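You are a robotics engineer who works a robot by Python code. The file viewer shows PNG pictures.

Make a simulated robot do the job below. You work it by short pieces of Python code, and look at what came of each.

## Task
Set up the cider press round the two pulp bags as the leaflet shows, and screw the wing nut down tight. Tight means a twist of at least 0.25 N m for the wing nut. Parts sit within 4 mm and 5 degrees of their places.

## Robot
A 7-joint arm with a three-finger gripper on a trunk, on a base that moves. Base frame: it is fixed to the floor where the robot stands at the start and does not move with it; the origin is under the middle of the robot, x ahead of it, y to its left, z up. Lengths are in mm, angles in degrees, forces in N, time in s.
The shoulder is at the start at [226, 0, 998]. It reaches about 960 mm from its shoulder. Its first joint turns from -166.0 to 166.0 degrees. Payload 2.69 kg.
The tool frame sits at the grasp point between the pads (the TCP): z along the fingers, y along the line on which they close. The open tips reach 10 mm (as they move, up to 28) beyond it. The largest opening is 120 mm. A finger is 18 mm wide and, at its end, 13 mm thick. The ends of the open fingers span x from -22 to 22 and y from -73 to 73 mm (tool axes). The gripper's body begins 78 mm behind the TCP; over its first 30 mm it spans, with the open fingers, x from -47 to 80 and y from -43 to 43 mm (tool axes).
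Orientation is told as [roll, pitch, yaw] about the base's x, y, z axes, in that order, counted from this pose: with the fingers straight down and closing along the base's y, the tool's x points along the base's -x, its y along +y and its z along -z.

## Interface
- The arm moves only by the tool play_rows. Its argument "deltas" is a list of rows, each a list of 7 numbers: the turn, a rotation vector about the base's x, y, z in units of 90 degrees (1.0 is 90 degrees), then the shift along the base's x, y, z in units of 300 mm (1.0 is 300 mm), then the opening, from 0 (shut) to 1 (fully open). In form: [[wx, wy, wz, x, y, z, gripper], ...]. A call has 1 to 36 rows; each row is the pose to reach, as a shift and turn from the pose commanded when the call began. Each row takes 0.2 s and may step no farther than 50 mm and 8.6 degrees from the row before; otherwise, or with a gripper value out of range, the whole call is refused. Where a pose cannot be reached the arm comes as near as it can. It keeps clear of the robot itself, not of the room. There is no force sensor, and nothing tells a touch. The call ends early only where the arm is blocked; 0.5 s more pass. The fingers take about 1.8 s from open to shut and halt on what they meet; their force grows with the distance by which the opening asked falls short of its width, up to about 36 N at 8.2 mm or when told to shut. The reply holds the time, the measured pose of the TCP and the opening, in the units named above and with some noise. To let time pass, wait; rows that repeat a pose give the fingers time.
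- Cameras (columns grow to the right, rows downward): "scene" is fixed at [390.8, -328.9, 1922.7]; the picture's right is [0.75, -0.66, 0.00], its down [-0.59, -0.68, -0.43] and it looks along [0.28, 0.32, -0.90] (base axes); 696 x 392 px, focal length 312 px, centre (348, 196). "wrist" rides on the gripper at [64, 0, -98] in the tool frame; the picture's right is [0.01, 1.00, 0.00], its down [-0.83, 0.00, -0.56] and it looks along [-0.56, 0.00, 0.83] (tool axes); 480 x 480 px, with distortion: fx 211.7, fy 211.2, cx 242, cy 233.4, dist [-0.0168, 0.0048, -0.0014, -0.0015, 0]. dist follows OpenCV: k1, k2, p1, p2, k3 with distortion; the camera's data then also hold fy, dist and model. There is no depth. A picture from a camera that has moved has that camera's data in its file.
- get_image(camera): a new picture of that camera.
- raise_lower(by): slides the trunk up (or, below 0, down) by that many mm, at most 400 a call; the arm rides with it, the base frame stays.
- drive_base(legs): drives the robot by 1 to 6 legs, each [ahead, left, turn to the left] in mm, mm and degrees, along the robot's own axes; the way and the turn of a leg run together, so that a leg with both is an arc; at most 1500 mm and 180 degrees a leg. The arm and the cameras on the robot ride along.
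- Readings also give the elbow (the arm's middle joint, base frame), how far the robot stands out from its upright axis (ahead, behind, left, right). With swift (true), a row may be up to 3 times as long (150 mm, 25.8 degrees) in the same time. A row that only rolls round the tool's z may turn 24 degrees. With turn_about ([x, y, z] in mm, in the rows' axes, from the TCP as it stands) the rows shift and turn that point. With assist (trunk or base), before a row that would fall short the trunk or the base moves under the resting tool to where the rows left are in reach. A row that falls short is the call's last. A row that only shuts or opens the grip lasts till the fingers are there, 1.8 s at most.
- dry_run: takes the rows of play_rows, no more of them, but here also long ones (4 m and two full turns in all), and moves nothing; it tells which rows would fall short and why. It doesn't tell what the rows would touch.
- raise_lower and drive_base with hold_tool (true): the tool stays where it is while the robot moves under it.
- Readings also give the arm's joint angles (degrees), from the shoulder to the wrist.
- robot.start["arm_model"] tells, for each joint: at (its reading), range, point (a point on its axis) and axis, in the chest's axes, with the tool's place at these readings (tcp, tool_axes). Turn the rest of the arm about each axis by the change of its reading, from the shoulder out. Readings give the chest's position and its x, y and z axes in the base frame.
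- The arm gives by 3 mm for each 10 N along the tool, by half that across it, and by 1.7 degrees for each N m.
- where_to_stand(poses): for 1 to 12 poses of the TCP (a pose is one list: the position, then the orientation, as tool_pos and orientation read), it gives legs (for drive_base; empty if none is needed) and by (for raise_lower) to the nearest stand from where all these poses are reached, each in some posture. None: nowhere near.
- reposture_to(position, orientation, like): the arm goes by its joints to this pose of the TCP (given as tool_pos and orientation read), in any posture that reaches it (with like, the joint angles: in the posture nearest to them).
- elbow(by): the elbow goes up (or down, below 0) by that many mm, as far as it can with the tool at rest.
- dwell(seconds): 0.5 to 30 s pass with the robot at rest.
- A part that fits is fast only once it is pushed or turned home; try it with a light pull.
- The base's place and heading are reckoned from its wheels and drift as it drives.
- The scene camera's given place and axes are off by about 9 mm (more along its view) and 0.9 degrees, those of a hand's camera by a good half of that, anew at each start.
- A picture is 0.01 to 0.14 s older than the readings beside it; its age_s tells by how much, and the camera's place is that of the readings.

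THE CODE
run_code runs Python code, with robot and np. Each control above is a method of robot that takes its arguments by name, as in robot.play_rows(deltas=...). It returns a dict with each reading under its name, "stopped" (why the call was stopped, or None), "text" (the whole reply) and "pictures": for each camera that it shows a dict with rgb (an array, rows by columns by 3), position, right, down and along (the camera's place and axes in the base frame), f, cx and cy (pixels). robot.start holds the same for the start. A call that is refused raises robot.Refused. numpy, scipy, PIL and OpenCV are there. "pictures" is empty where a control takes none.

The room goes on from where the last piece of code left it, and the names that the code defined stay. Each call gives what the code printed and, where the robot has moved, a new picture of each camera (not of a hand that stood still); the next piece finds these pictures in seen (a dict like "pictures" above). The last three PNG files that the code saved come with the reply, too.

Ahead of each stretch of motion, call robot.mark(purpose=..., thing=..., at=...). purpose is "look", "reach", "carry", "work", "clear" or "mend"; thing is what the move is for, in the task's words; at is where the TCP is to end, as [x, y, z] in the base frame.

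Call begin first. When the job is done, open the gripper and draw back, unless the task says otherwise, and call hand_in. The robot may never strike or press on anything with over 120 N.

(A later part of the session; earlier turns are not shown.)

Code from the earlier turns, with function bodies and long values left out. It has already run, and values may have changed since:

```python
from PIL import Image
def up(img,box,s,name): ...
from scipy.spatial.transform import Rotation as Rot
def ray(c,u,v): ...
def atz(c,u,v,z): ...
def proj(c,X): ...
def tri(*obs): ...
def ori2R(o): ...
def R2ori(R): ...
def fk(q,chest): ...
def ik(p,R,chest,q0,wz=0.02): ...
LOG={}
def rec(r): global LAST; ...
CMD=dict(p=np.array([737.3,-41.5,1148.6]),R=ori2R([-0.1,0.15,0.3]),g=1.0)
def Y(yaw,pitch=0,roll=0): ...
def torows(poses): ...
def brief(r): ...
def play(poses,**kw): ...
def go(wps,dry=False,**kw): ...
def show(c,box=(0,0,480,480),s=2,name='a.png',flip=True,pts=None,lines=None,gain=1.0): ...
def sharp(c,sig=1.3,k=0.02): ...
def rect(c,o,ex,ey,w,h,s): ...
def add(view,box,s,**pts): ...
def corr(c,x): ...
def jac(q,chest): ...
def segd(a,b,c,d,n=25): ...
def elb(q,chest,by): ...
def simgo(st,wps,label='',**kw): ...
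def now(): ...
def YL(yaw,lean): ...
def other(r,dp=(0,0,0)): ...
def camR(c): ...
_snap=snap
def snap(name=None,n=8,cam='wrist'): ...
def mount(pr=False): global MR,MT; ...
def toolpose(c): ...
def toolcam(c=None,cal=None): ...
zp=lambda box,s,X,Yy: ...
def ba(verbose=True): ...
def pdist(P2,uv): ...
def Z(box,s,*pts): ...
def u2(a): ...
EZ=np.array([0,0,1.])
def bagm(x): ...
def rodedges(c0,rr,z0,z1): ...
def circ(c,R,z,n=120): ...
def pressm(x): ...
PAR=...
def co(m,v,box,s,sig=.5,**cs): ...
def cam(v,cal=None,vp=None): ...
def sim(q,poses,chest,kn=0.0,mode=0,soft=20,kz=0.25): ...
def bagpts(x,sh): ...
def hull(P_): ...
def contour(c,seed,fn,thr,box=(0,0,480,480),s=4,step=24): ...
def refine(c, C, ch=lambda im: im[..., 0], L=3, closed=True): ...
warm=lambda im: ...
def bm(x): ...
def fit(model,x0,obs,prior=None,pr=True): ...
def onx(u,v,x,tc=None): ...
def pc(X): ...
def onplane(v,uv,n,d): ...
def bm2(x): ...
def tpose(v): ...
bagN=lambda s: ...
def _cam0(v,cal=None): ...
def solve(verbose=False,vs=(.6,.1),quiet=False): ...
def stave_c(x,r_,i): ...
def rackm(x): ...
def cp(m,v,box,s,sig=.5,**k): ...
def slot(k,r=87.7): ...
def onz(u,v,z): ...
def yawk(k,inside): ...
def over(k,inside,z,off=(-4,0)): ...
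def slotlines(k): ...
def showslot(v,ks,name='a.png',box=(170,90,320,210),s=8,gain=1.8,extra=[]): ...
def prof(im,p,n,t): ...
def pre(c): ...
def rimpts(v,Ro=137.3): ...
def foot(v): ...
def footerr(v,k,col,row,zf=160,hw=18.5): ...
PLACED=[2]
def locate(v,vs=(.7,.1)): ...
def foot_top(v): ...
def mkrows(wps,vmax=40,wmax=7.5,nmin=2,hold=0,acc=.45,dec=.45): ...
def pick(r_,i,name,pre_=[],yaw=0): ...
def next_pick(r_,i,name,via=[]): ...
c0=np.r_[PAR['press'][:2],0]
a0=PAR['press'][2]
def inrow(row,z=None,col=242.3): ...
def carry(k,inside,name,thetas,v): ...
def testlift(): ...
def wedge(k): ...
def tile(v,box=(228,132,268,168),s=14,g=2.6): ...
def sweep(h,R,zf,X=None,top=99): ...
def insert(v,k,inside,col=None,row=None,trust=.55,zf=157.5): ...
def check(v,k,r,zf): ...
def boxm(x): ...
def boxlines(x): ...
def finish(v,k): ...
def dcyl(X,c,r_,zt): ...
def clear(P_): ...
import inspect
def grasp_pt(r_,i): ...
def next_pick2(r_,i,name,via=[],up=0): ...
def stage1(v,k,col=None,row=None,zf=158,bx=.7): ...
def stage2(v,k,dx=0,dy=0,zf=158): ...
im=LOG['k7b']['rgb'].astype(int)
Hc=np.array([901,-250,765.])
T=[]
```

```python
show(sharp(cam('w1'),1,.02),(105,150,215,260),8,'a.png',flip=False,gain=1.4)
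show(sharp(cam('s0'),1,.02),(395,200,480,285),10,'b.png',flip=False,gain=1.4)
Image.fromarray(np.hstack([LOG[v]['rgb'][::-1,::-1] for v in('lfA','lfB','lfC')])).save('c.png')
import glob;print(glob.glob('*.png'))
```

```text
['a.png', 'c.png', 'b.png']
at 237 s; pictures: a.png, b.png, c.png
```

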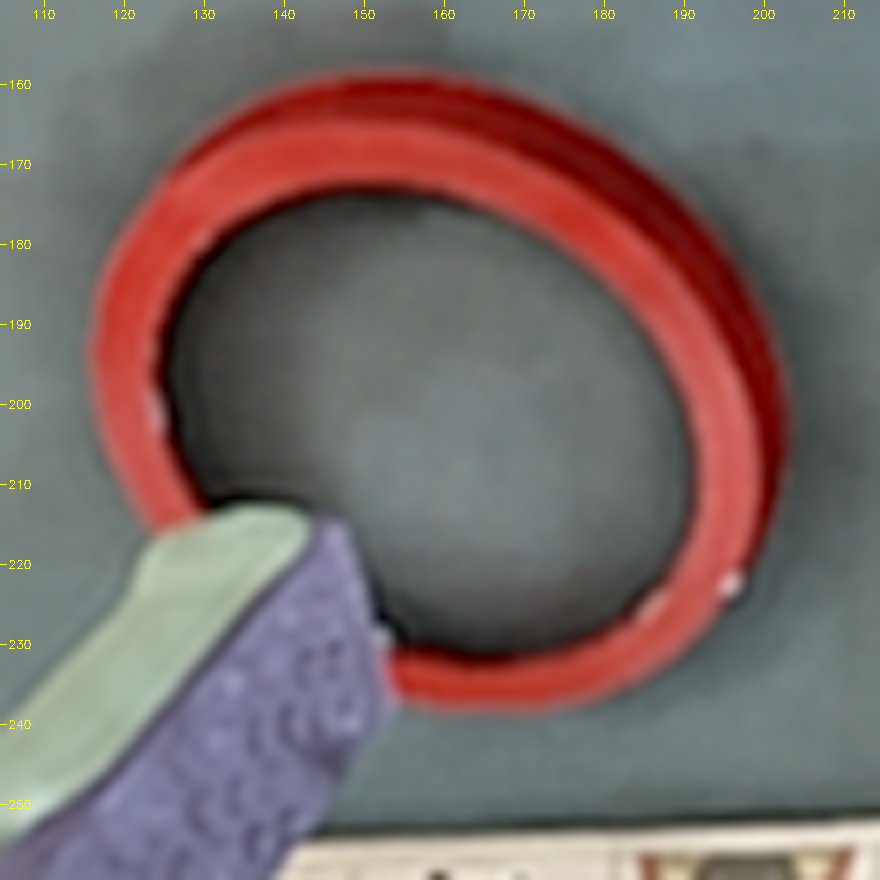

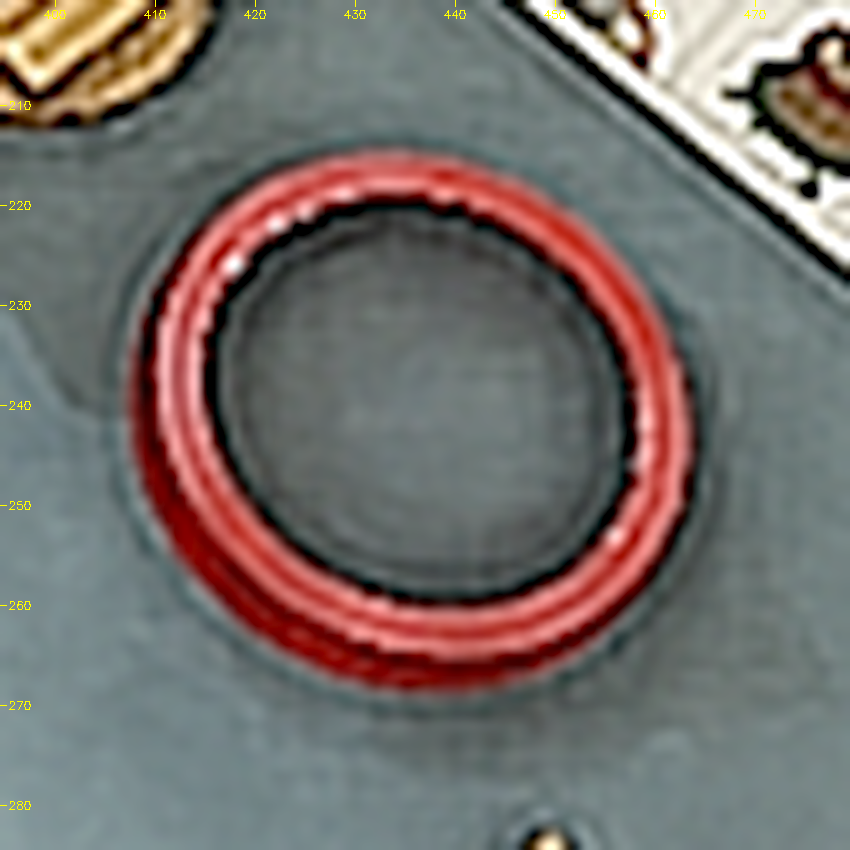

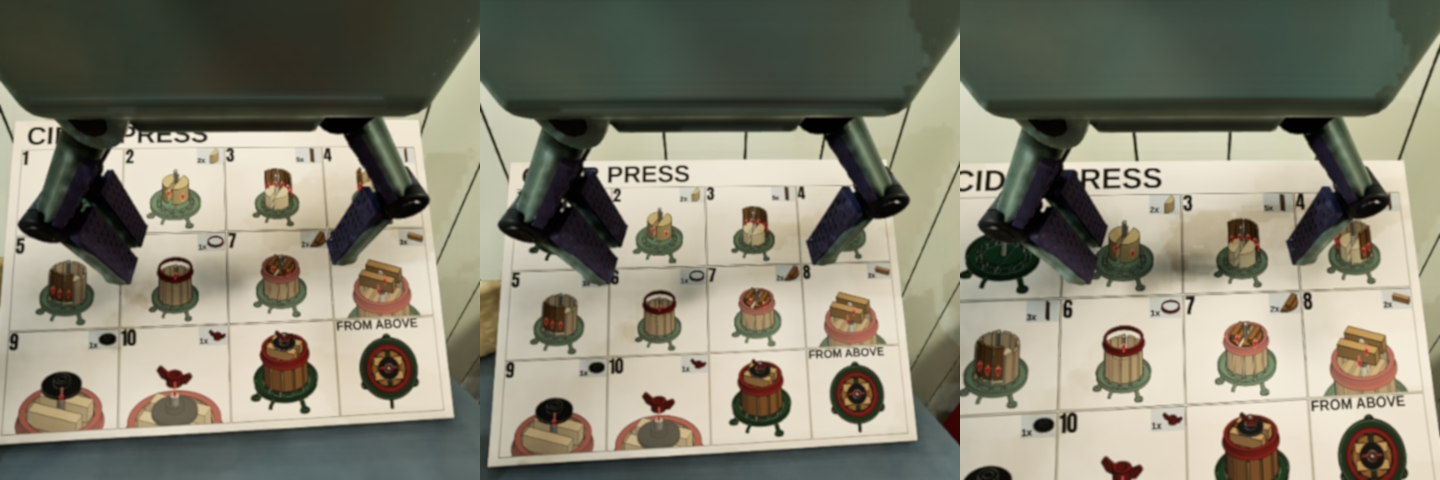

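```python
show(sharp(cam('k8'),1,.02),(30,235,160,335),8,'a.png',flip=False,gain=1.4)
show(sharp(cam('k4'),1,.02),(290,135,350,200),14,'b.png',flip=False,gain=1.4)
show(sharp(cam('w0'),1,.02),(180,240,280,330),9,'c.png',flip=False,gain=1.4)
```

```text
at 237 s; pictures: a.png, b.png, c.png
```

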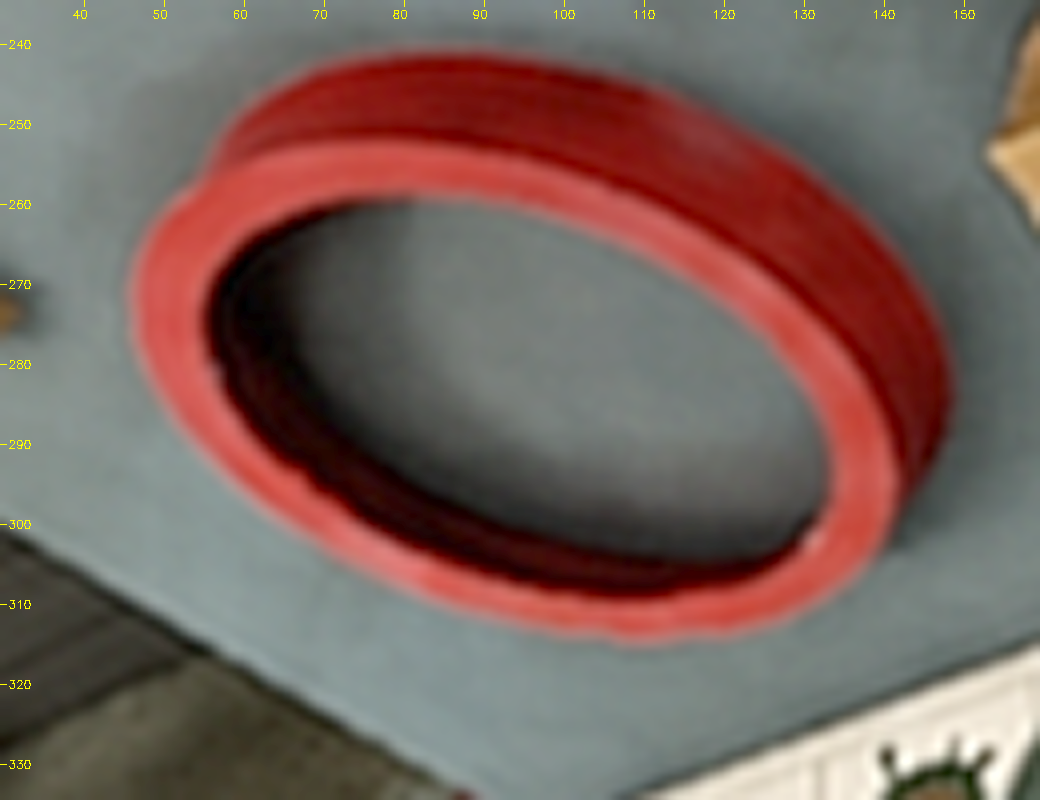

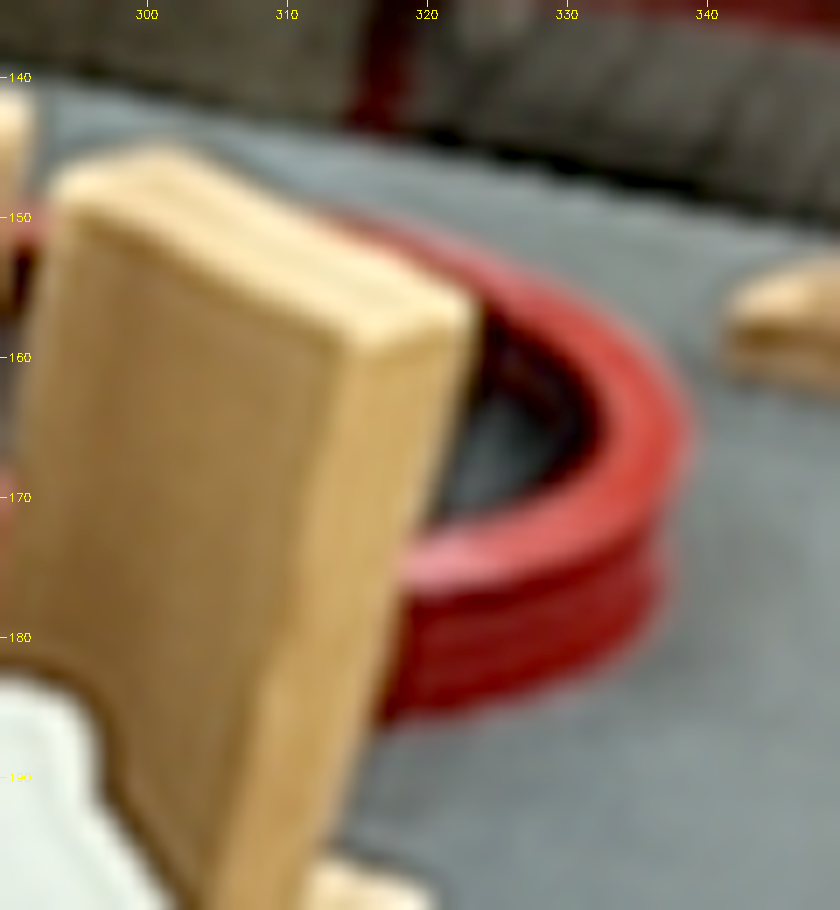

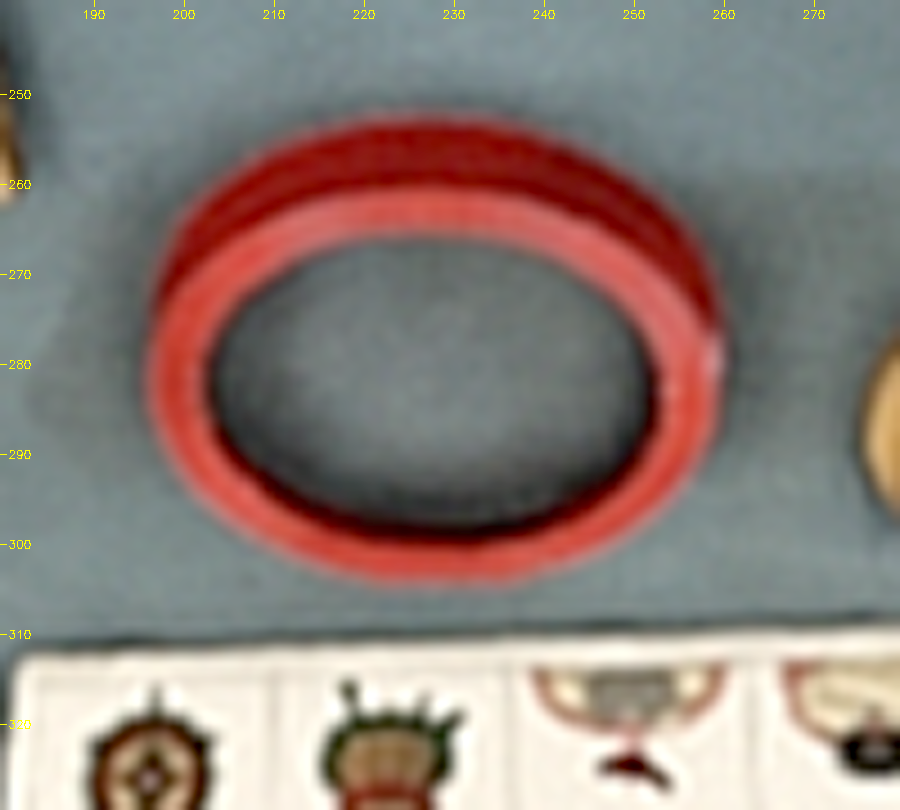

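```python
def hoopm(x):
    c=np.array([x[0],x[1],0]);return dict(o=circ(c,x[2],x[5]),i=circ(c,x[3],x[5]),b=circ(c,x[4],x[6]))
b8=((30,235,160,335),8);b1=((105,150,215,260),8);b0=((180,240,280,330),9);b4=((290,135,350,200),14)
HO=[('k8','o',Z(*b8,(131,295),(165,210),(260,155),(380,138),(520,153),(650,200),(780,280),(870,385),(898,480),(870,570),(770,625),(640,643),(480,617),(330,555),(200,450),(145,360))),
('k8','i',Z(*b8,(206,320),(240,245),(330,203),(440,192),(560,215),(690,275),(790,360),(830,460),(810,540),(730,585),(620,597),(480,570),(340,500),(240,410))),
('k8','b',Z(*b8,(240,122),(330,68),(460,52),(600,72),(740,130),(860,220),(935,320),(954,400))),
('w1','o',Z(*b1,(91,355),(115,255),(200,160),(340,120),(480,145),(620,235),(725,365),(762,490),(730,600),(640,680),(520,711),(420,700),(130,490))),
('w1','i',Z(*b1,(157,360),(190,255),(280,195),(380,183),(500,215),(610,295),(680,405),(696,500),(660,595),(570,648),(480,660),(185,480))),
('w1','b',Z(*b1,(260,100),(390,70),(520,98),(650,180),(750,300),(789,420))),
('w0','o',Z(*b0,(147,385),(200,270),(310,205),(430,186),(560,212),(670,280),(722,385),(680,490),(560,565),(440,584),(300,557),(190,480))),
('w0','i',Z(*b0,(205,385),(245,295),(330,247),(430,235),(540,258),(620,315),(659,390),(620,475),(530,528),(440,542),(330,522),(240,465))),
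('w0','b',Z(*b0,(200,205),(300,138),(430,113),(560,140),(660,210))),
('k4','o',Z(*b4,(420,230),(560,280),(660,350),(696,425),(670,500),(560,565),(430,598))),
('k4','i',Z(*b4,(520,310),(590,370),(606,420),(560,485),(450,522))),
('k4','b',Z(*b4,(400,724),(520,700),(620,650)))]
HP=fit(hoopm,[901,-250,107,85,108,775,739],HO)
HP2=fit(hoopm,HP,HO,prior=[99,99,99,99,99,99,.05]if 0 else None,pr=False)
show(sharp(cam('k8'),1,.02),b8[0],8,'a.png',flip=False,gain=1.4,lines=list(hoopm(HP).values()))
for v in('k8','w1','w0'):
    x=HP.copy();x[5]+=739-x[6];x[6]=739
    print(v,end=' ');fit(hoopm,x,[o for o in HO if o[0]==v],prior=[99,99,99,99,99,99,.05])
```

```text
fit [ 901.73 -246.25  101.9    82.4   105.96  771.03  739.84] sd [0.4 0.4 0.3 0.3 0.6 0.5 1.1] rms 0.62 max 1.9
k8 fit [ 901.7  -245.94  102.06   83.12  105.77  770.43  739.  ] sd [0.7 1.4 0.5 0.5 1.1 1.1 0. ] rms 0.34 max 1.0
w1 fit [ 904.21 -249.41  102.25   83.64  108.48  766.18  739.  ] sd [2.3 1.9 1.1 0.9 2.3 4.6 0. ] rms 0.48 max 1.3
w0 fit [ 896.61 -245.75  100.94   79.34  101.06  775.76  739.  ] sd [4.6 0.7 1.1 1.  3.8 4.4 0. ] rms 0.29 max 0.8
at 237 s; pictures: a.png
```

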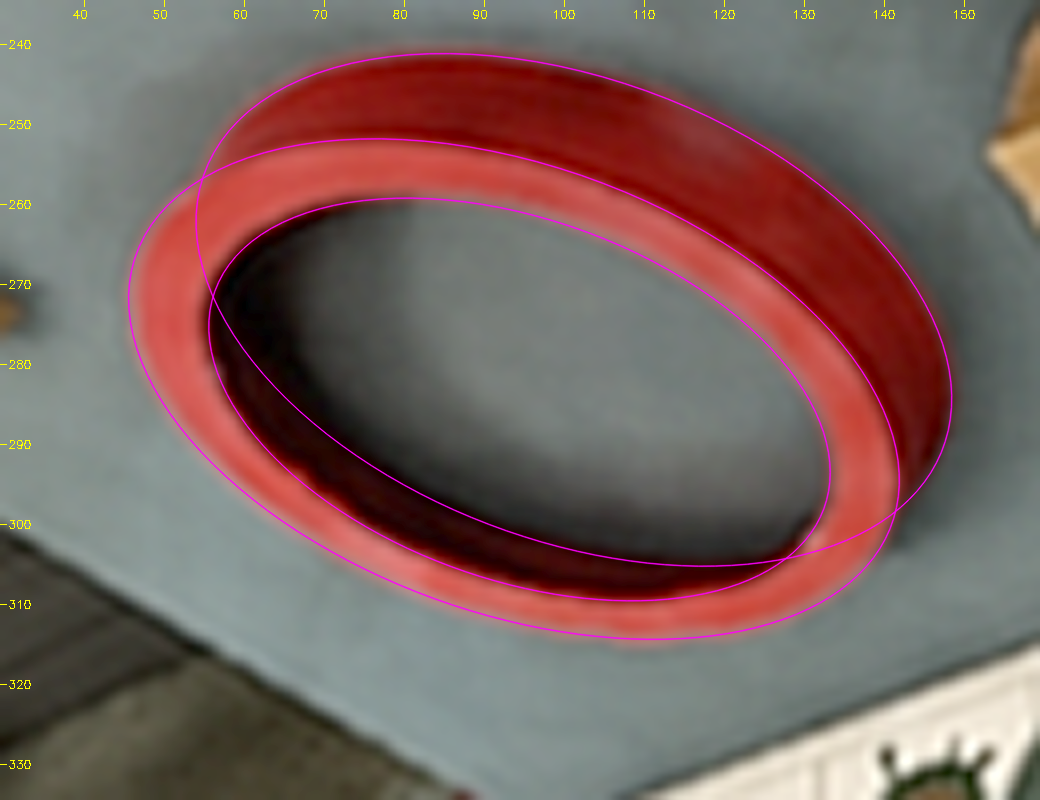

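```python
BASK=[102,985]
def trace(st,wps,label='',every=2,**kw):
    sv=dict(CMD);CMD.update(p=st['p'],R=st['R'],g=st.get('g',1));poses=mkrows(wps,**kw);CMD.update(sv)
    o=sim(st['q'],poses,st['ch']);print(label,len(poses),'rows')
    for i,(x,ps) in enumerate(zip(o,poses)):
        if i%every==0 or i==len(o)-1: print(' ',ps[0].round(0),R2ori(ps[1]).round(0),x[0].round(0),'elb',x[1][3].round(0),'clr',round(clear(x[1])),'short',round(x[2],1))
    return dict(q=o[-1][0],p=poses[-1][0],R=poses[-1][1],g=poses[-1][2],ch=st['ch'])
hc=np.array([HP[0],HP[1],0]);thp=94
gH=hc+91*u2(thp)+(771+11)*EZ;RH=YL(thp+90,0)
p0=CMD['p'].copy()
W1=[(p0+[0,0,60],CMD['R'],.22),(np.array([790,70,1015.]),YL(145,0),.3),(gH+[-12,25,130],YL(178,0),.4),(gH+[0,0,62],RH,.42)]
st=trace(now(),W1,'to hoop')
st=trace(st,[(gH,RH,.4)],'down')
pl=c0+89*u2(a0+90)+(979+4+11)*EZ;Rpl=YL(a0+180,0)
W2=[(gH+[0,0,90],),(np.array([865,-20,1040.]),),(np.array([840,170,1118.]),),(pl+[2,-25,126],Rpl),(pl+[0,0,105],Rpl),(pl+[0,0,40],Rpl)]
st=trace(st,W2,'carry')
st=trace(st,[(pl,Rpl)],'down')
```

```text
to hoop 16 rows
  [755. 202. 975.] [  0.   0. 124.] [-73. 109.  60. 137.  55.  95. -14.] elb [ 607.  528. 1158.] clr 63 short 0.0
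  [ 756.  198. 1022.] [  0.   0. 126.] [-73. 113.  55. 132.  50.  98. -16.] elb [ 605.  518. 1182.] clr 101 short 0.0
  [ 773.  128. 1019.] [  0.   0. 137.] [-60. 118.  60. 128.  50.  94. -34.] elb [ 664.  469. 1208.] clr 129 short 0.0
  [ 795.   56. 1013.] [  0.   0. 147.] [-44. 118.  67. 121.  54.  94. -51.] elb [ 729.  409. 1206.] clr 134 short 0.0
  [824. -11. 995.] [  0.   0. 157.] [-30. 116.  74. 113.  60.  93. -64.] elb [ 776.  345. 1192.] clr 104 short 0.0
  [854. -73. 963.] [  0.   0. 166.] [-18. 114.  83. 103.  65.  91. -73.] elb [ 803.  285. 1178.] clr 65 short 0.0
  [ 881. -126.  918.] [  0.   0. 177.] [ -8. 112.  91.  94.  68.  87. -82.] elb [ 818.  230. 1157.] clr 44 short 0.0
  [ 894. -152.  857.] [   0.    0. -177.] [ -3. 107.  97.  91.  73.  83. -88.] elb [ 829.  202. 1127.] clr 26 short 0.0
  [ 895. -155.  844.] [   0.    0. -176.] [ -3. 106.  98.  90.  74.  82. -89.] elb [ 830.  198. 1121.] clr 23 short 0.0
down 4 rows
  [ 895. -155.  834.] [   0.    0. -176.] [ -3. 106.  99.  90.  74.  81. -89.] elb [ 832.  198. 1116.] clr 19 short 0.0
  [ 895. -155.  792.] [   0.    0. -176.] [ -2. 103. 102.  91.  77.  78. -90.] elb [ 836.  195. 1096.] clr 7 short 0.0
  [ 895. -155.  782.] [   0.    0. -176.] [ -2. 102. 103.  91.  78.  77. -90.] elb [ 837.  194. 1091.] clr 5 short 0.0
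carry 22 rows
  [ 895. -155.  796.] [   0.    0. -176.] [ -2. 103. 102.  91.  77.  78. -90.] elb [ 836.  195. 1098.] clr 8 short 0.0
  [ 895. -155.  865.] [   0.    0. -176.] [ -3. 108.  97.  90.  72.  83. -89.] elb [ 828.  199. 1131.] clr 30 short 0.0
  [ 890. -132.  936.] [   0.    0. -176.] [ -7. 113.  91.  91.  67.  89. -87.] elb [ 815.  222. 1166.] clr 54 short 0.0
  [878. -82. 992.] [   0.    0. -176.] [-16. 116.  83.  96.  63.  94. -87.] elb [ 802.  269. 1186.] clr 72 short 0.0
  [ 865.  -22. 1038.] [   0.    0. -176.] [-25. 116.  73. 100.  61. 101. -86.] elb [ 786.  321. 1191.] clr 89 short 0.0
  [ 856.   42. 1078.] [   0.    0. -176.] [-35. 115.  64. 103.  58. 107. -83.] elb [ 763.  371. 1193.] clr 115 short 0.0
  [ 847.  112. 1108.] [   0.    0. -176.] [-46. 117.  59. 105.  54. 110. -77.] elb [ 722.  421. 1202.] clr 136 short 0.0
  [ 838.  187. 1118.] [   0.    0. -176.] [-59. 117.  55. 107.  52. 111. -68.] elb [ 667.  469. 1205.] clr 160 short 0.0
  [ 827.  263. 1120.] [   0.    0. -176.] [-72. 117.  54. 108.  51. 111. -56.] elb [ 605.  505. 1204.] clr 177 short 0.0
  [ 818.  337. 1113.] [   0.    0. -176.] [-84. 116.  55. 108.  52. 111. -43.] elb [ 546.  525. 1202.] clr 181 short 0.0
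  [ 818.  347. 1048.] [   0.    0. -176.] [-87. 112.  61. 116.  56. 104. -43.] elb [ 531.  541. 1177.] clr 124 short 0.0
  [ 818.  347. 1034.] [   0.    0. -176.] [-87. 111.  62. 117.  58. 103. -43.] elb [ 530.  543. 1171.] clr 111 short 0.0
down 3 rows
  [ 818.  347. 1025.] [   0.    0. -176.] [-87. 111.  63. 118.  58. 102. -43.] elb [ 530.  545. 1167.] clr 103 short 0.0
  [818. 347. 994.] [   0.    0. -176.] [-88. 109.  66. 121.  61. 100. -44.] elb [ 529.  551. 1153.] clr 78 short 0.0
at 237 s; pictures: none, as the robot has not moved
```

```python
dB=np.array([-95,-170,0.])
st=now();st=simgo(st,[(p0+[0,0,55],CMD['R'],.22)],'lift');st['ch']=st['ch']+dB;st['p']=st['p']+dB
W1=[(np.array([800,-85,960.]),YL(160,0),.35),(gH+[0,0,75],RH,.42)]
st=trace(st,W1,'to hoop',every=3)
st=simgo(st,[(gH,RH,.4)],'down')
W2=[(gH+[0,0,90],),(np.array([865,-20,1035.]),),(np.array([840,170,1106.]),),(pl+[2,-25,113],Rpl),(pl+[0,0,95],Rpl),(pl+[0,0,40],Rpl)]
st=trace(st,W2,'carry',every=3)
st=simgo(st,[(pl,Rpl)],'down')
st=trace(st,[(pl+[0,0,100],),(np.array([850,150,1095.]),),(np.array([927,-50,880.]),YL(178,0)),(np.array([927,-50,785.]),)],'hp1',every=4)
st=trace(st,[(np.array([927,-50,880.]),),(np.array([850,120,1060.]),),(c0+[0,-30,1060],),(c0+[0,-30,965],)],'hp1 place',every=4)
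print(LAST['text'])
```

```text
lift 3 rows q [-73. 111.  55. 132.  50.  99. -13.] elb [ 605.  522. 1174.] minclear 62 minelbz 1158 short 0.0 margin [ 91.  13.  87.  10. 109.  16. 158.]
to hoop 11 rows
  [ 670.   23. 1015.] [  0.   0. 126.] [-71. 113.  57. 131.  51.  97. -15.] elb [ 519.  344. 1182.] clr 190 short 0.0
  [748. -44. 989.] [  0.   0. 146.] [-54. 116.  71. 120.  58.  92. -36.] elb [ 600.  285. 1194.] clr 181 short 0.0
  [ 826. -105.  940.] [  0.   0. 166.] [-38. 114.  85. 106.  65.  88. -55.] elb [ 666.  220. 1175.] clr 133 short 0.0
  [ 888. -151.  867.] [   0.    0. -178.] [-26. 109.  97.  94.  71.  82. -68.] elb [ 710.  162. 1139.] clr 99 short 0.0
  [ 895. -155.  857.] [   0.    0. -176.] [-24. 108.  98.  92.  72.  82. -69.] elb [ 715.  155. 1133.] clr 94 short 0.0
down 4 rows q [-23. 103. 104.  93.  77.  76. -71.] elb [ 725.  154. 1097.] minclear 58 minelbz 1097 short 0.0 margin [140.  16.  43.  54.  87.  34. 101.]
carry 21 rows
  [ 895. -155.  796.] [   0.    0. -176.] [-23. 104. 103.  93.  76.  77. -70.] elb [ 723.  154. 1104.] clr 65 short 0.0
  [ 894. -148.  905.] [   0.    0. -176.] [-26. 112.  94.  91.  68.  86. -68.] elb [ 705.  160. 1156.] clr 115 short 0.0
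  [876. -75. 995.] [   0.    0. -176.] [-38. 116.  83.  94.  64.  95. -63.] elb [ 664.  214. 1186.] clr 143 short 0.0
  [ 859.   21. 1059.] [   0.    0. -176.] [-50. 115.  72.  94.  63. 105. -55.] elb [ 619.  271. 1188.] clr 166 short 0.0
  [ 845.  130. 1101.] [   0.    0. -176.] [-62. 117.  68.  90.  61. 110. -42.] elb [ 562.  310. 1200.] clr 190 short 0.0
  [ 829.  246. 1107.] [   0.    0. -176.] [-73. 117.  70.  85.  63. 110. -25.] elb [ 508.  337. 1202.] clr 164 short 0.0
  [ 818.  347. 1080.] [   0.    0. -176.] [-80. 116.  75.  79.  66. 108. -11.] elb [ 478.  355. 1190.] clr 153 short 0.0
  [ 818.  347. 1034.] [   0.    0. -176.] [-81. 113.  77.  85.  68. 104. -12.] elb [ 470.  367. 1170.] clr 111 short 0.0
down 3 rows q [-83. 110.  79.  89.  70. 100. -14.] elb [ 465.  375. 1152.] minclear 78 minelbz 1152 short 0.0 margin [ 81.  12.  68.  58.  94.  12. 158.]
hp1 21 rows
  [ 818.  347. 1008.] [   0.    0. -176.] [-82. 111.  79.  88.  69. 102. -13.] elb [ 467.  373. 1159.] clr 89 short 0.0
  [ 823.  308. 1095.] [   0.    0. -176.] [-78. 118.  74.  81.  64. 108. -15.] elb [ 487.  345. 1202.] clr 156 short 0.0
  [ 848.  158. 1095.] [   0.    0. -176.] [-65. 118.  71.  89.  61. 108. -37.] elb [ 548.  316. 1204.] clr 172 short 0.0
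  [ 891.   30. 1031.] [   0.    0. -179.] [-48. 114.  77.  90.  66. 102. -49.] elb [ 632.  266. 1176.] clr 149 short 0.0
  [926. -47. 906.] [  0.   0. 179.] [-37. 105.  88.  90.  75.  92. -53.] elb [ 687.  225. 1120.] clr 78 short 0.0
  [927. -50. 785.] [  0.   0. 178.] [-36.  96.  97.  93.  84.  83. -54.] elb [ 698.  227. 1061.] clr 19 short 0.0
hp1 place 17 rows
  [927. -50. 799.] [  0.   0. 178.] [-36.  98.  96.  93.  83.  84. -54.] elb [ 697.  227. 1068.] clr 26 short 0.0
  [917. -32. 942.] [  0.   0. 178.] [-39. 108.  85.  91.  72.  95. -51.] elb [ 675.  234. 1137.] clr 98 short 0.0
  [ 869.   70. 1045.] [  0.   0. 178.] [-55. 114.  73.  93.  65. 104. -43.] elb [ 602.  293. 1179.] clr 164 short 0.0
  [ 826.  216. 1060.] [  0.   0. 178.] [-74. 113.  70.  94.  64. 107. -26.] elb [ 511.  349. 1178.] clr 120 short 0.0
  [824. 228. 965.] [  0.   0. 178.] [-77. 106.  77. 103.  71.  99. -27.] elb [ 498.  372. 1135.] clr 25 short 0.0
clock: 237.2
tool_pos: [755.3, 203.6, 963.2]
orientation: [0.1, 0.0, 123.7]
width: 14.3
joint angles: [-73.1, 108.3, 61.4, 138.1, 56.7, 94.1, -14.1]
elbow: [605.4, 530.1, 1153.6]
joints allow a turn about the tool's z of: [190.0, -30.0]
trunk travel left (down, up): [-601.0, 12.0]
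robot x, y, heading: [258.9, 214.0, 0.4]
stands out: [556.0, 306.0, 379.0, 306.0]
chest position: [382.2, 216.0, 1024.9]
chest axes: [[1.0, 0.007, 0.0005], [-0.007, 1.0, -0.0001], [-0.0005, 0.0001, 1.0]]
at 237 s; pictures: none, as the robot has not moved
```

```python
def drive(legs):
    r0=dict(LAST);A0=np.array(r0['chest axes']).T;ch0=np.array(r0['chest position']);b0_=np.array(r0['robot x, y, heading'])
    r=robot.drive_base(legs=legs);rec(r);brief(r)
    b1_=np.array(r['robot x, y, heading']);Rz=Rot.from_euler('z',b1_[2]-b0_[2],degrees=True).as_matrix()
    CMD['p']=np.r_[b1_[:2],0]+Rz@(CMD['p']-np.r_[b0_[:2],0]);CMD['R']=Rz@CMD['R']
    print(b0_,b1_,'cmd',CMD['p'].round(1),'err',(np.array(r['tool_pos'])-CMD['p']).round(1),r['chest position'])
    return r
p0=CMD['p'].copy();R0=CMD['R']
robot.mark(purpose='clear',thing='stave',at=(p0+[0,0,58]).round().tolist())
play([(p0+[0,0,1],R0,0.21)]+mkrows([(p0+[0,0,58],R0,.22)])[0:0]+[(p0+[0,0,z],R0,.22) for z in(15,45,58)])
snap('st',6)
robot.mark(purpose='reach',thing='hoop',at=gH.round().tolist())
r=drive([[-130,-200,0]])
snap('dv1',10);snap('s5',6,'scene')
```

```text
t 238.5 pos [755.2, 203.5, 1018.1] ori [0.1, 0.0, 123.7] w 26.1 q [-72.9, 111.2, 54.5, 132.3, 50.1, 99.0, -12.8] elb [604.3, 522.9, 1175.0] chestz 1024.6 stop None
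  cmd [ 755.2  201.8 1019.8] [0. 0. 0.] err [ 0.   1.7 -1.7]
t 240.8 pos [623.8, 0.5, 1016.3] ori [-0.1, -0.1, 123.9] w 26.1 q [-73.0, 111.2, 54.5, 132.3, 50.2, 99.1, -12.7] elb [473.4, 318.1, 1173.1] chestz 1024.2 stop None
[258.9 214.    0.4] [126.2  10.2   0.5] cmd [ 622.5   -1.1 1019.8] err [ 1.3  1.6 -3.5] [251.4, 9.9, 1024.2]
at 241 s; pictures: scene, wrist
```

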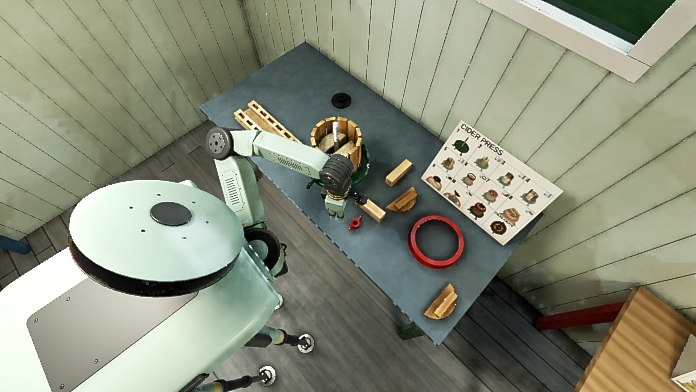

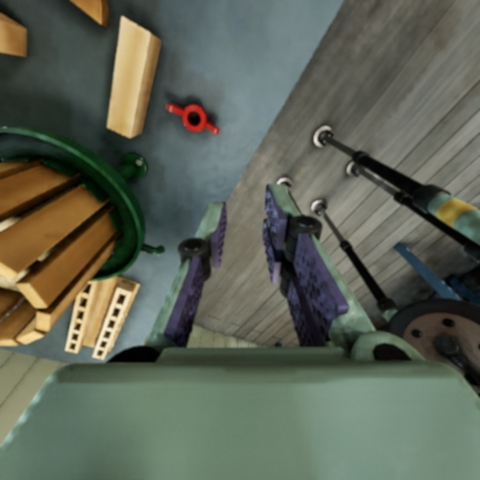

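```python
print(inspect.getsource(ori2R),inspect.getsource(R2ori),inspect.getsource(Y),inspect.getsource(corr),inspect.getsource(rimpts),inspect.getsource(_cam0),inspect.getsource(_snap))
R0=np.diag([-1.,1,-1])
print(R2ori(CMD['R']),YL(0,0))
for v in('st','dv1'): LOG[v]['rR']=None
def presslines(zt=979):
    L=[circ(c0,PAR['ro'][0] if 0 else 137,826.4),np.array([c0+810*EZ,c0+1054*EZ])]
    for k in range(12):
        uu=u2(a0+30*k);tt=u2(a0+30*k+90);L.append(np.array([slot(k)+a*7*uu+b_*19.2*tt+zt*EZ for a,b_ in((1,1),(1,-1),(-1,-1),(-1,1),(1,1))]))
    return L
show(sharp(cam('st'),1,.02),(0,0,330,360),3,'a.png',flip=False,lines=presslines(),gain=1.3)
show(sharp(cam('dv1'),1,.02),(0,0,240,360),3,'b.png',flip=False,lines=presslines(),gain=1.3)
print(PAR)
```

```text
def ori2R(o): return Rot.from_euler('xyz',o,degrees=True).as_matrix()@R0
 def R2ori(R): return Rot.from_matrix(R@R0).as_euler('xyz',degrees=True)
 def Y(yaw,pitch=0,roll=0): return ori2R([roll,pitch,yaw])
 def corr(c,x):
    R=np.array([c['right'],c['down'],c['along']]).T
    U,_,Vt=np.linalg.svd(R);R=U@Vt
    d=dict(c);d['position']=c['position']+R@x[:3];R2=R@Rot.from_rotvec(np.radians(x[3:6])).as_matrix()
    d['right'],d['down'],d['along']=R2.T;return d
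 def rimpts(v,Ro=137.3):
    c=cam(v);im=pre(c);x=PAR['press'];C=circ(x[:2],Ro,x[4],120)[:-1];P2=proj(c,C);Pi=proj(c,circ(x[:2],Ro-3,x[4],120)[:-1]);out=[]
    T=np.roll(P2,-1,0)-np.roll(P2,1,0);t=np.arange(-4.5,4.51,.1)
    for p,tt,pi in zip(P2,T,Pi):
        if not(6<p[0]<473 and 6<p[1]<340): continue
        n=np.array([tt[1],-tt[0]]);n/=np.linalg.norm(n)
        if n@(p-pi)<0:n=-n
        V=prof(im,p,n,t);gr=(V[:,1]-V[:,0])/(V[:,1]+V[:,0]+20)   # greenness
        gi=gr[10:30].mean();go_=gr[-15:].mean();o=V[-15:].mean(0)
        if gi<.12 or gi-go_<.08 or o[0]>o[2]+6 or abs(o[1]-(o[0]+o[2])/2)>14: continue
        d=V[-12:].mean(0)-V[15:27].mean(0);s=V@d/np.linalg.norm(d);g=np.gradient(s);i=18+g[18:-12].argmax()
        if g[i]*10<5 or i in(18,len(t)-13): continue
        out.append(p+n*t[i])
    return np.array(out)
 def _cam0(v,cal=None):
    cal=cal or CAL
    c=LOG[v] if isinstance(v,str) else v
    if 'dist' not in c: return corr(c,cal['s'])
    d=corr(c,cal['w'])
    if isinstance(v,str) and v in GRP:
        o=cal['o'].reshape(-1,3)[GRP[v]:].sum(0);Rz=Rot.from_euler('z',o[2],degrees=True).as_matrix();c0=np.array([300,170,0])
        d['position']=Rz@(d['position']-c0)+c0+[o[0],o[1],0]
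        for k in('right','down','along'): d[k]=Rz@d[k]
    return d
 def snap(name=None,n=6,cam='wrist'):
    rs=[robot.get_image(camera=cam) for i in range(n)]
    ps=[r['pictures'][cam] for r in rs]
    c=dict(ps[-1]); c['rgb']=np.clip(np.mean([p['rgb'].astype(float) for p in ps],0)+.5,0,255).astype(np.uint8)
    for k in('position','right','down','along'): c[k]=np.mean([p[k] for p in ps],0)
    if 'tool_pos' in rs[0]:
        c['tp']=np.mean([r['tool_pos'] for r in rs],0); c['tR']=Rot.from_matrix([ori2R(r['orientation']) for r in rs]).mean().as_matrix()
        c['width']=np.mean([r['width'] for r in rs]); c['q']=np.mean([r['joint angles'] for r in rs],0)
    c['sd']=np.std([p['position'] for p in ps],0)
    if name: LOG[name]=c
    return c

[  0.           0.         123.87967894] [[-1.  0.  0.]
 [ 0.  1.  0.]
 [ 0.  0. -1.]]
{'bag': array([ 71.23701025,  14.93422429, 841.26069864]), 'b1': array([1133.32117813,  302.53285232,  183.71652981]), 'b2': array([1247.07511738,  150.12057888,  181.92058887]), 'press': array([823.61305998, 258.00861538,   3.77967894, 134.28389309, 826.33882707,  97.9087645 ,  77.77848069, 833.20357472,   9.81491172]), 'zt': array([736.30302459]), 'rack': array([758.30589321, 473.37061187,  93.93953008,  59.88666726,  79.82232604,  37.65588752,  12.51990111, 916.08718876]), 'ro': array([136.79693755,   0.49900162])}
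at 241 s; pictures: a.png, b.png
```

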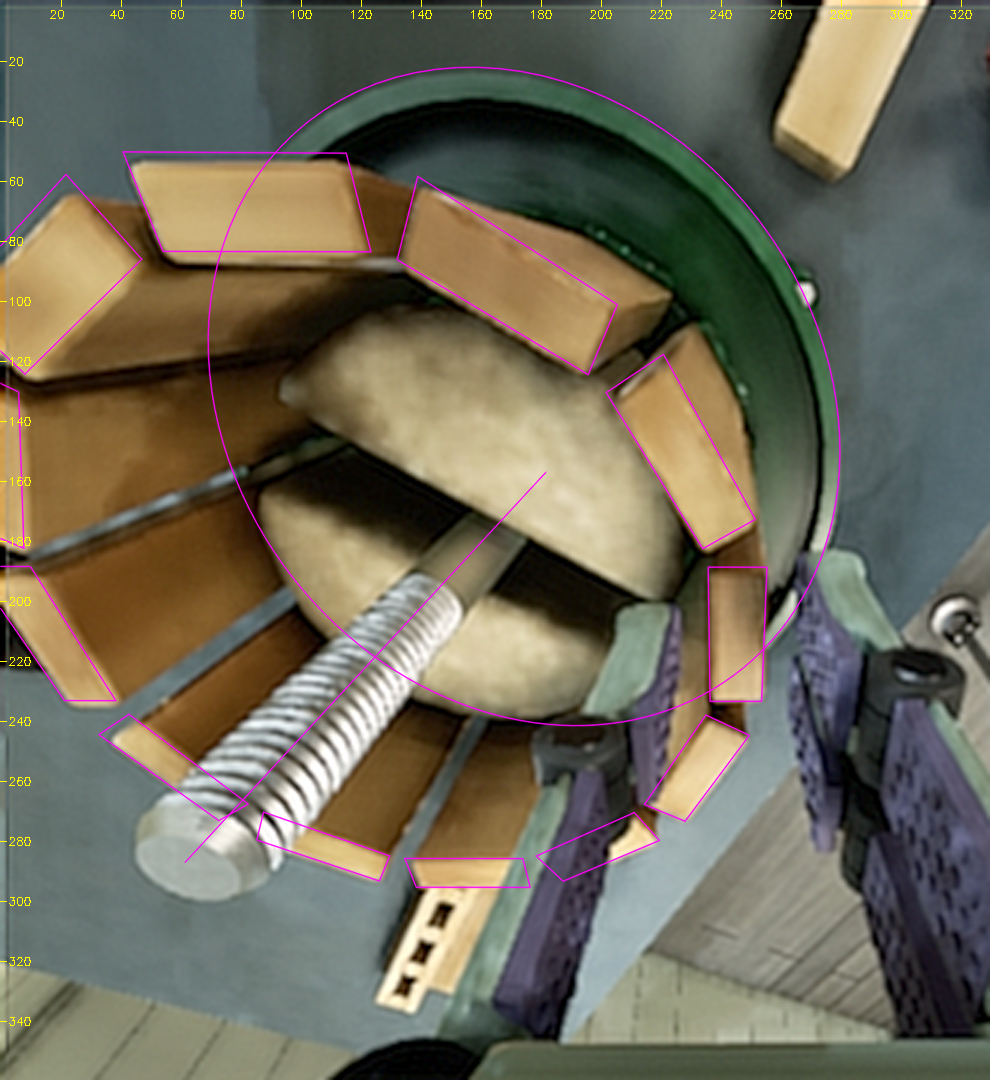

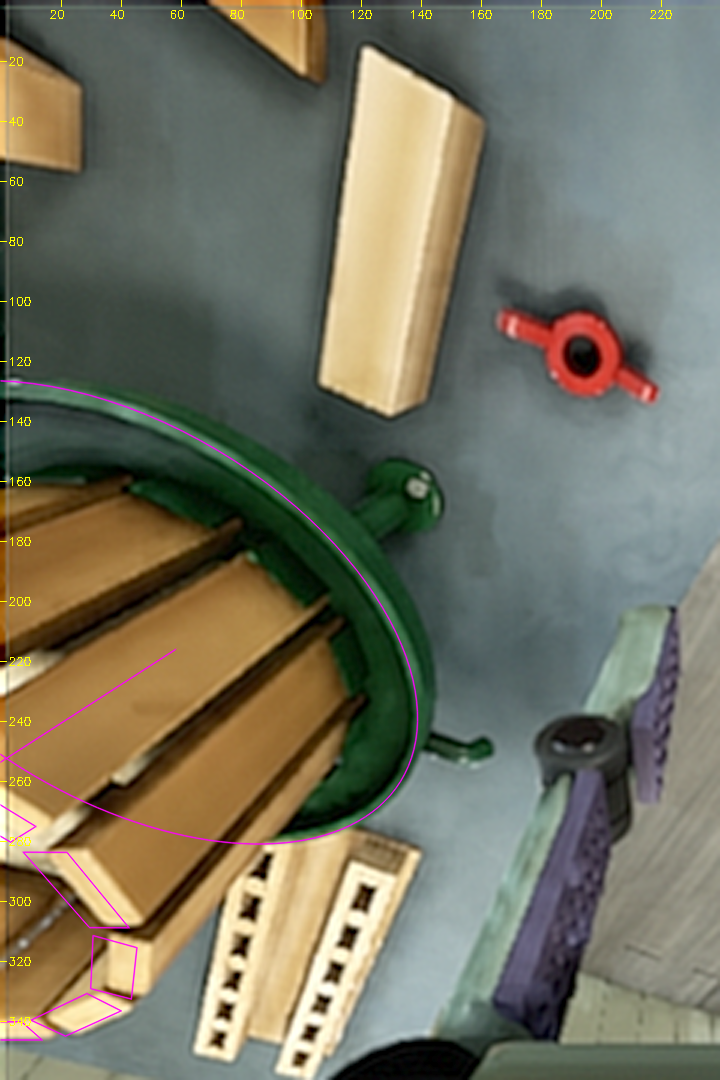

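```python
W1=[(np.array([790,-95,950.]),YL(160,0),.35),(gH+[0,0,70],RH,.42)]
simgo(now(),W1,'to hoop')
r=go(W1)
snap('hp0',10)
show(sharp(cam('hp0'),1,.02),(130,30,480,350),3,'a.png',flip=False,lines=list(hoopm(HP).values()),gain=1.3)
```

```text
to hoop 11 rows q [-26. 107.  99.  87.  72.  82. -62.] elb [ 677.  130. 1126.] minclear 106 minelbz 1126 short 0.0 margin [ 92.   8.  48.  16.  92.  17. 110.]
t 243.7 pos [897.8, -154.2, 849.0] ori [0.2, -0.1, -176.1] w 50.8 q [-25.6, 103.8, 96.0, 86.2, 75.7, 84.9, -62.5] elb [682.9, 136.5, 1106.9] chestz 1024.3 stop None
  cmd [ 895.4 -155.5  852. ] [   0.    0. -176.] err [ 2.4  1.3 -3. ]
at 244 s; pictures: scene, wrist, a.png
```

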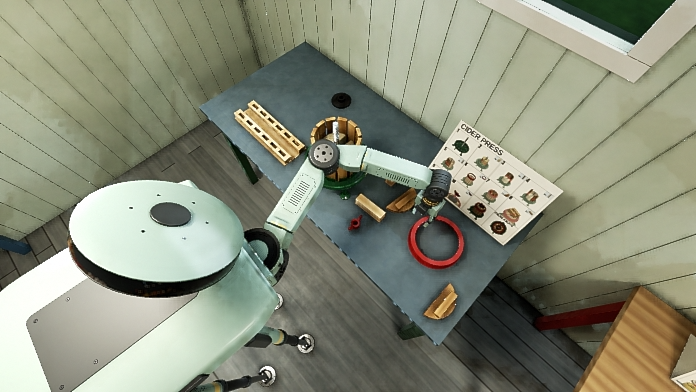

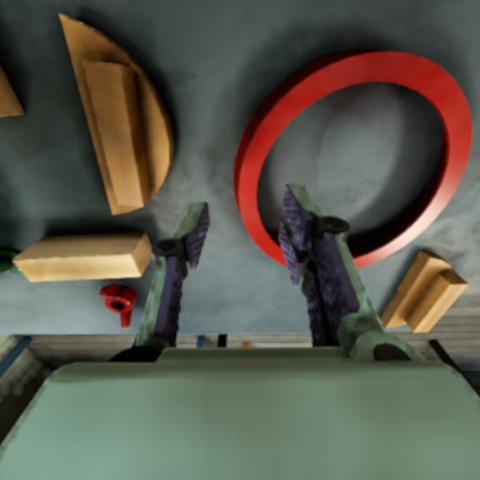

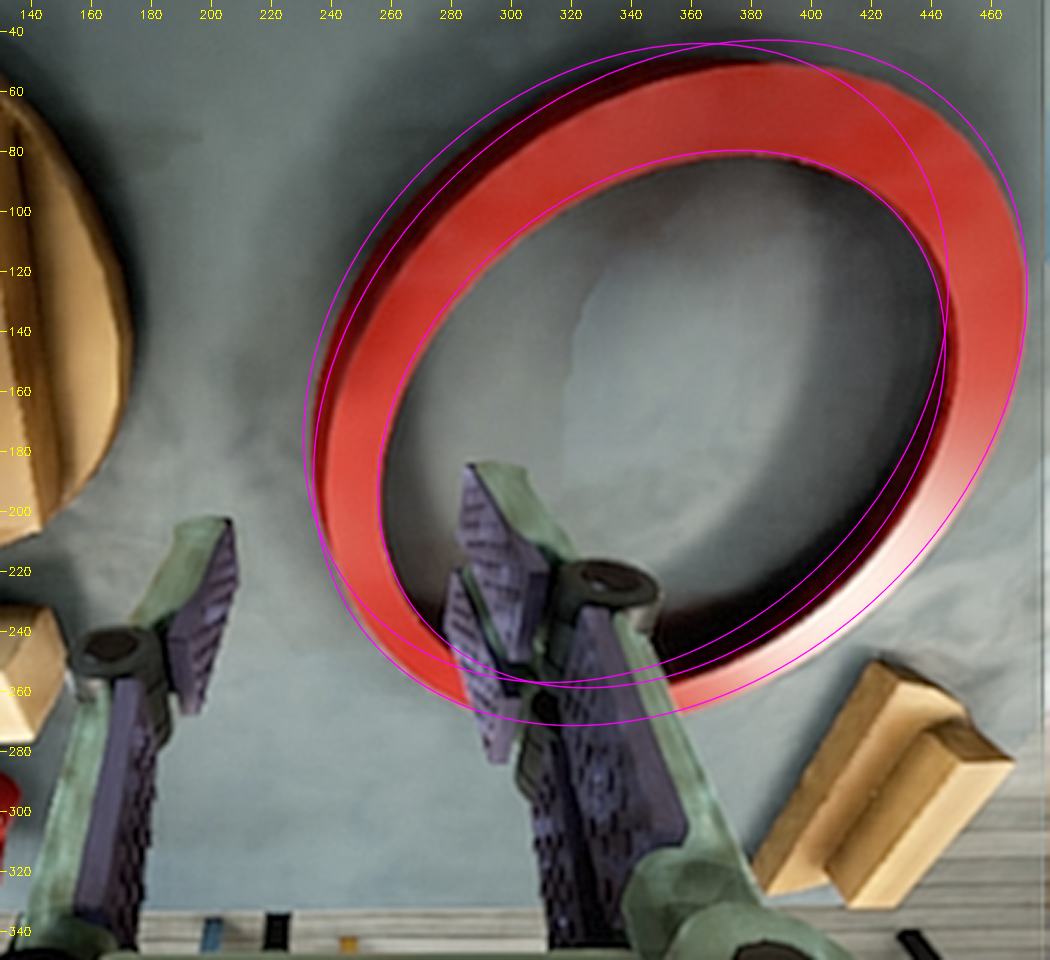

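```python
bh=((130,30,480,350),3)
show(sharp(cam('hp0'),1,.02),bh[0],3,'a.png',flip=False,gain=1.6)
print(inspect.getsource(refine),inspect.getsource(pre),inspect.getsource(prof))
def edgepts(v,C3,fn,L=4,sg=1,skip=None,thr=3,box=(4,4,476,344)):
    """edge points near the projected curve; fn(V)->scalar profile; sg = wanted sign of the gradient along the left normal"""
    c=cam(v);im=pre(c);P2=proj(c,C3);T=np.gradient(P2,axis=0);t=np.arange(-L,L+.01,.1);out=[]
    for p,tt in zip(P2,T):
        if not(box[0]<p[0]<box[2] and box[1]<p[1]<box[3]) or (skip and skip(p)): continue
        n=np.array([tt[1],-tt[0]]);n/=np.linalg.norm(n)
        s=fn(prof(im,p,n,t));g=np.gradient(s)*10;g=np.abs(g) if sg==0 else g*sg;i=g.argmax()
        if g[i]<thr or i<2 or i>len(t)-3: continue
        out.append(p+n*t[i])
    return np.array(out)
HN=[('hp0','o',Z(*bh,(327,470),(345,340),(420,220),(540,125),(660,76),(770,63),(880,85),(980,165),(1025,290),(1005,420),(930,550),(820,645),(690,711),(460,706),(380,640),(340,560))),
('hp0','i',Z(*bh,(383,480),(400,370),(470,270),(570,195),(680,159),(770,157),(860,185),(930,260),(958,350),(935,460),(860,565),(760,640),(680,677),(440,640),(400,570))),
('hp0','b',Z(*bh,(313,450),(335,330),(410,205),(520,115),(640,65)))]
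x=fit(hoopm,HP,HN,prior=[99,99,99,99,99,99,.05])
def hoop2(x):
    M=hoopm(x);y=x[:7].copy();y[:2]+=x[7:9];M.update({k+'2':v for k,v in hoopm(y).items()});return M
x2=fit(hoop2,np.r_[HP,0,0],[o for o in HO if o[0] in('k8','k4')]+[(v,n+'2',u_) for v,n,u_ in HN])
print((tpose('hp0')[0]-CMD['p']).round(1))
```

```text
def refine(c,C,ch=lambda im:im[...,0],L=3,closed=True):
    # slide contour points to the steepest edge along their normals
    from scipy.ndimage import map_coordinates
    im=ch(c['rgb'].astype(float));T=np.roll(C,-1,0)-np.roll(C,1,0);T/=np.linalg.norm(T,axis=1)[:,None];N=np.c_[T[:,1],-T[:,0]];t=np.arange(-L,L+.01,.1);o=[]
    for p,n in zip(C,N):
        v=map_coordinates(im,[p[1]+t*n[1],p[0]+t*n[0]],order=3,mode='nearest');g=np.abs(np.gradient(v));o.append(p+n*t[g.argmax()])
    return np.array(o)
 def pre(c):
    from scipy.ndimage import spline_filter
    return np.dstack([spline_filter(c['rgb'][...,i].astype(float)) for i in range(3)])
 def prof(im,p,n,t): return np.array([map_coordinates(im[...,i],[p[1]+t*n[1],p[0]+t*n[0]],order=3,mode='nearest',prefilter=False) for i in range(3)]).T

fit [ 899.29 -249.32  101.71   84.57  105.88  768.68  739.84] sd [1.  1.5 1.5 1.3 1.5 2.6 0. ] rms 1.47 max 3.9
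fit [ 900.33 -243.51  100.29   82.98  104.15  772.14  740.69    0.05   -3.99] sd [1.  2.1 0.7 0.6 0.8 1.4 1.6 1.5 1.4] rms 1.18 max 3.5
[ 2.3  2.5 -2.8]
at 244 s; pictures: a.png
```

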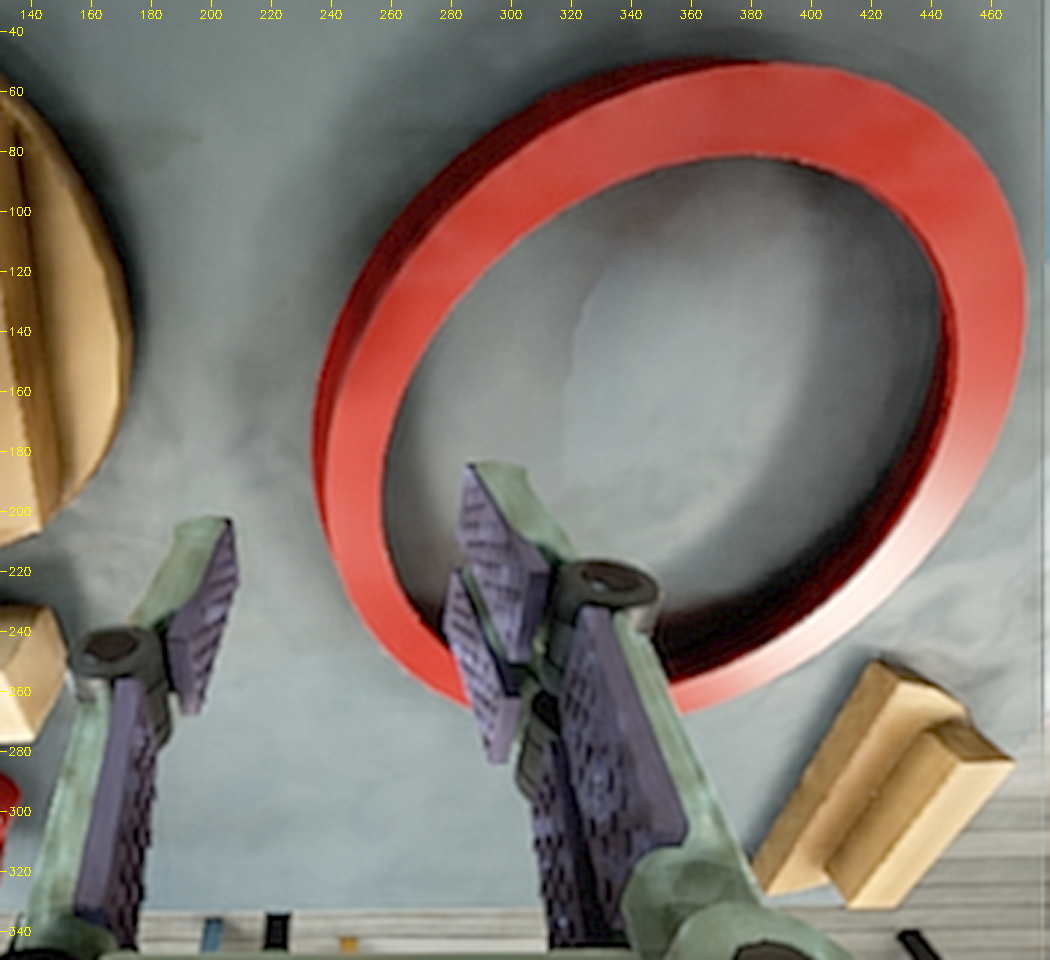

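```python
fing=lambda p:(275<p[0]<360 and p[1]>180)
def hoopobs(v,x,skip,L=5):
    M=hoopm(x);red=lambda V:V[:,0]
    o=edgepts(v,M['o'][::2],red,L,0,skip,5);i=edgepts(v,M['i'][::2],red,L,0,skip,5)
    return [(v,'o',o),(v,'i',i)]
x_=x.copy()
for it in range(2):
    O=hoopobs('hp0',x_,fing,4 if it==0 else 2.5)
    x_=fit(hoopm,x_,O+[HN[2]],prior=[99,99,99,99,99,99,.05])
c=cam('hp0')
for v,n,uv in O: print(n,pdist(proj(c,hoopm(x_)[n]),uv).round(1))
show(sharp(c,1,.02),bh[0],3,'a.png',flip=False,gain=1.6,lines=list(hoopm(x_).values()))
```

```text
fit [ 898.51 -249.84  101.73   84.85  106.72  769.89  739.84] sd [1.  1.5 1.5 1.2 1.6 2.7 0. ] rms 0.36 max 2.7
fit [ 898.5  -249.86  101.71   84.85  106.73  769.87  739.84] sd [1.  1.5 1.5 1.2 1.6 2.7 0. ] rms 0.27 max 0.8
o [-0.3 -0.5 -0.1 -0.  -0.1 -0.   0.1 -0.   0.1 -0.  -0.2 -0.   0.2  0.2  0.1 -0.3  0.  -0.2  0.5  0.   0.1  0.3  0.4  0.5  0.3  0.3  0.2  0.2 -0.1  0.1  0.1 -0.1  0.1  0.1  0.   0.   0.   0.4  0.4
  0.3  0.   0.3  0.5 -0.  -0.2 -0.2 -0.1 -0.  -0.  -0.4 -0.3]
i [ 0.1  0.3  0.5  0.5  0.2  0.2  0.   0.3  0.1  0.   0.   0.   0.   0.   0.  -0.1 -0.1  0.1 -0.1 -0.3 -0.3 -0.5 -0.5 -0.5 -0.4 -0.5 -0.3 -0.2 -0.3 -0.4 -0.3 -0.2 -0.2 -0.2 -0.2  0.1 -0.1  0.2  0.2
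  0.5  0.3  0.4  0.3 -0.8 -0.4 -0.6 -0.3  0.1]
at 244 s; pictures: a.png
```

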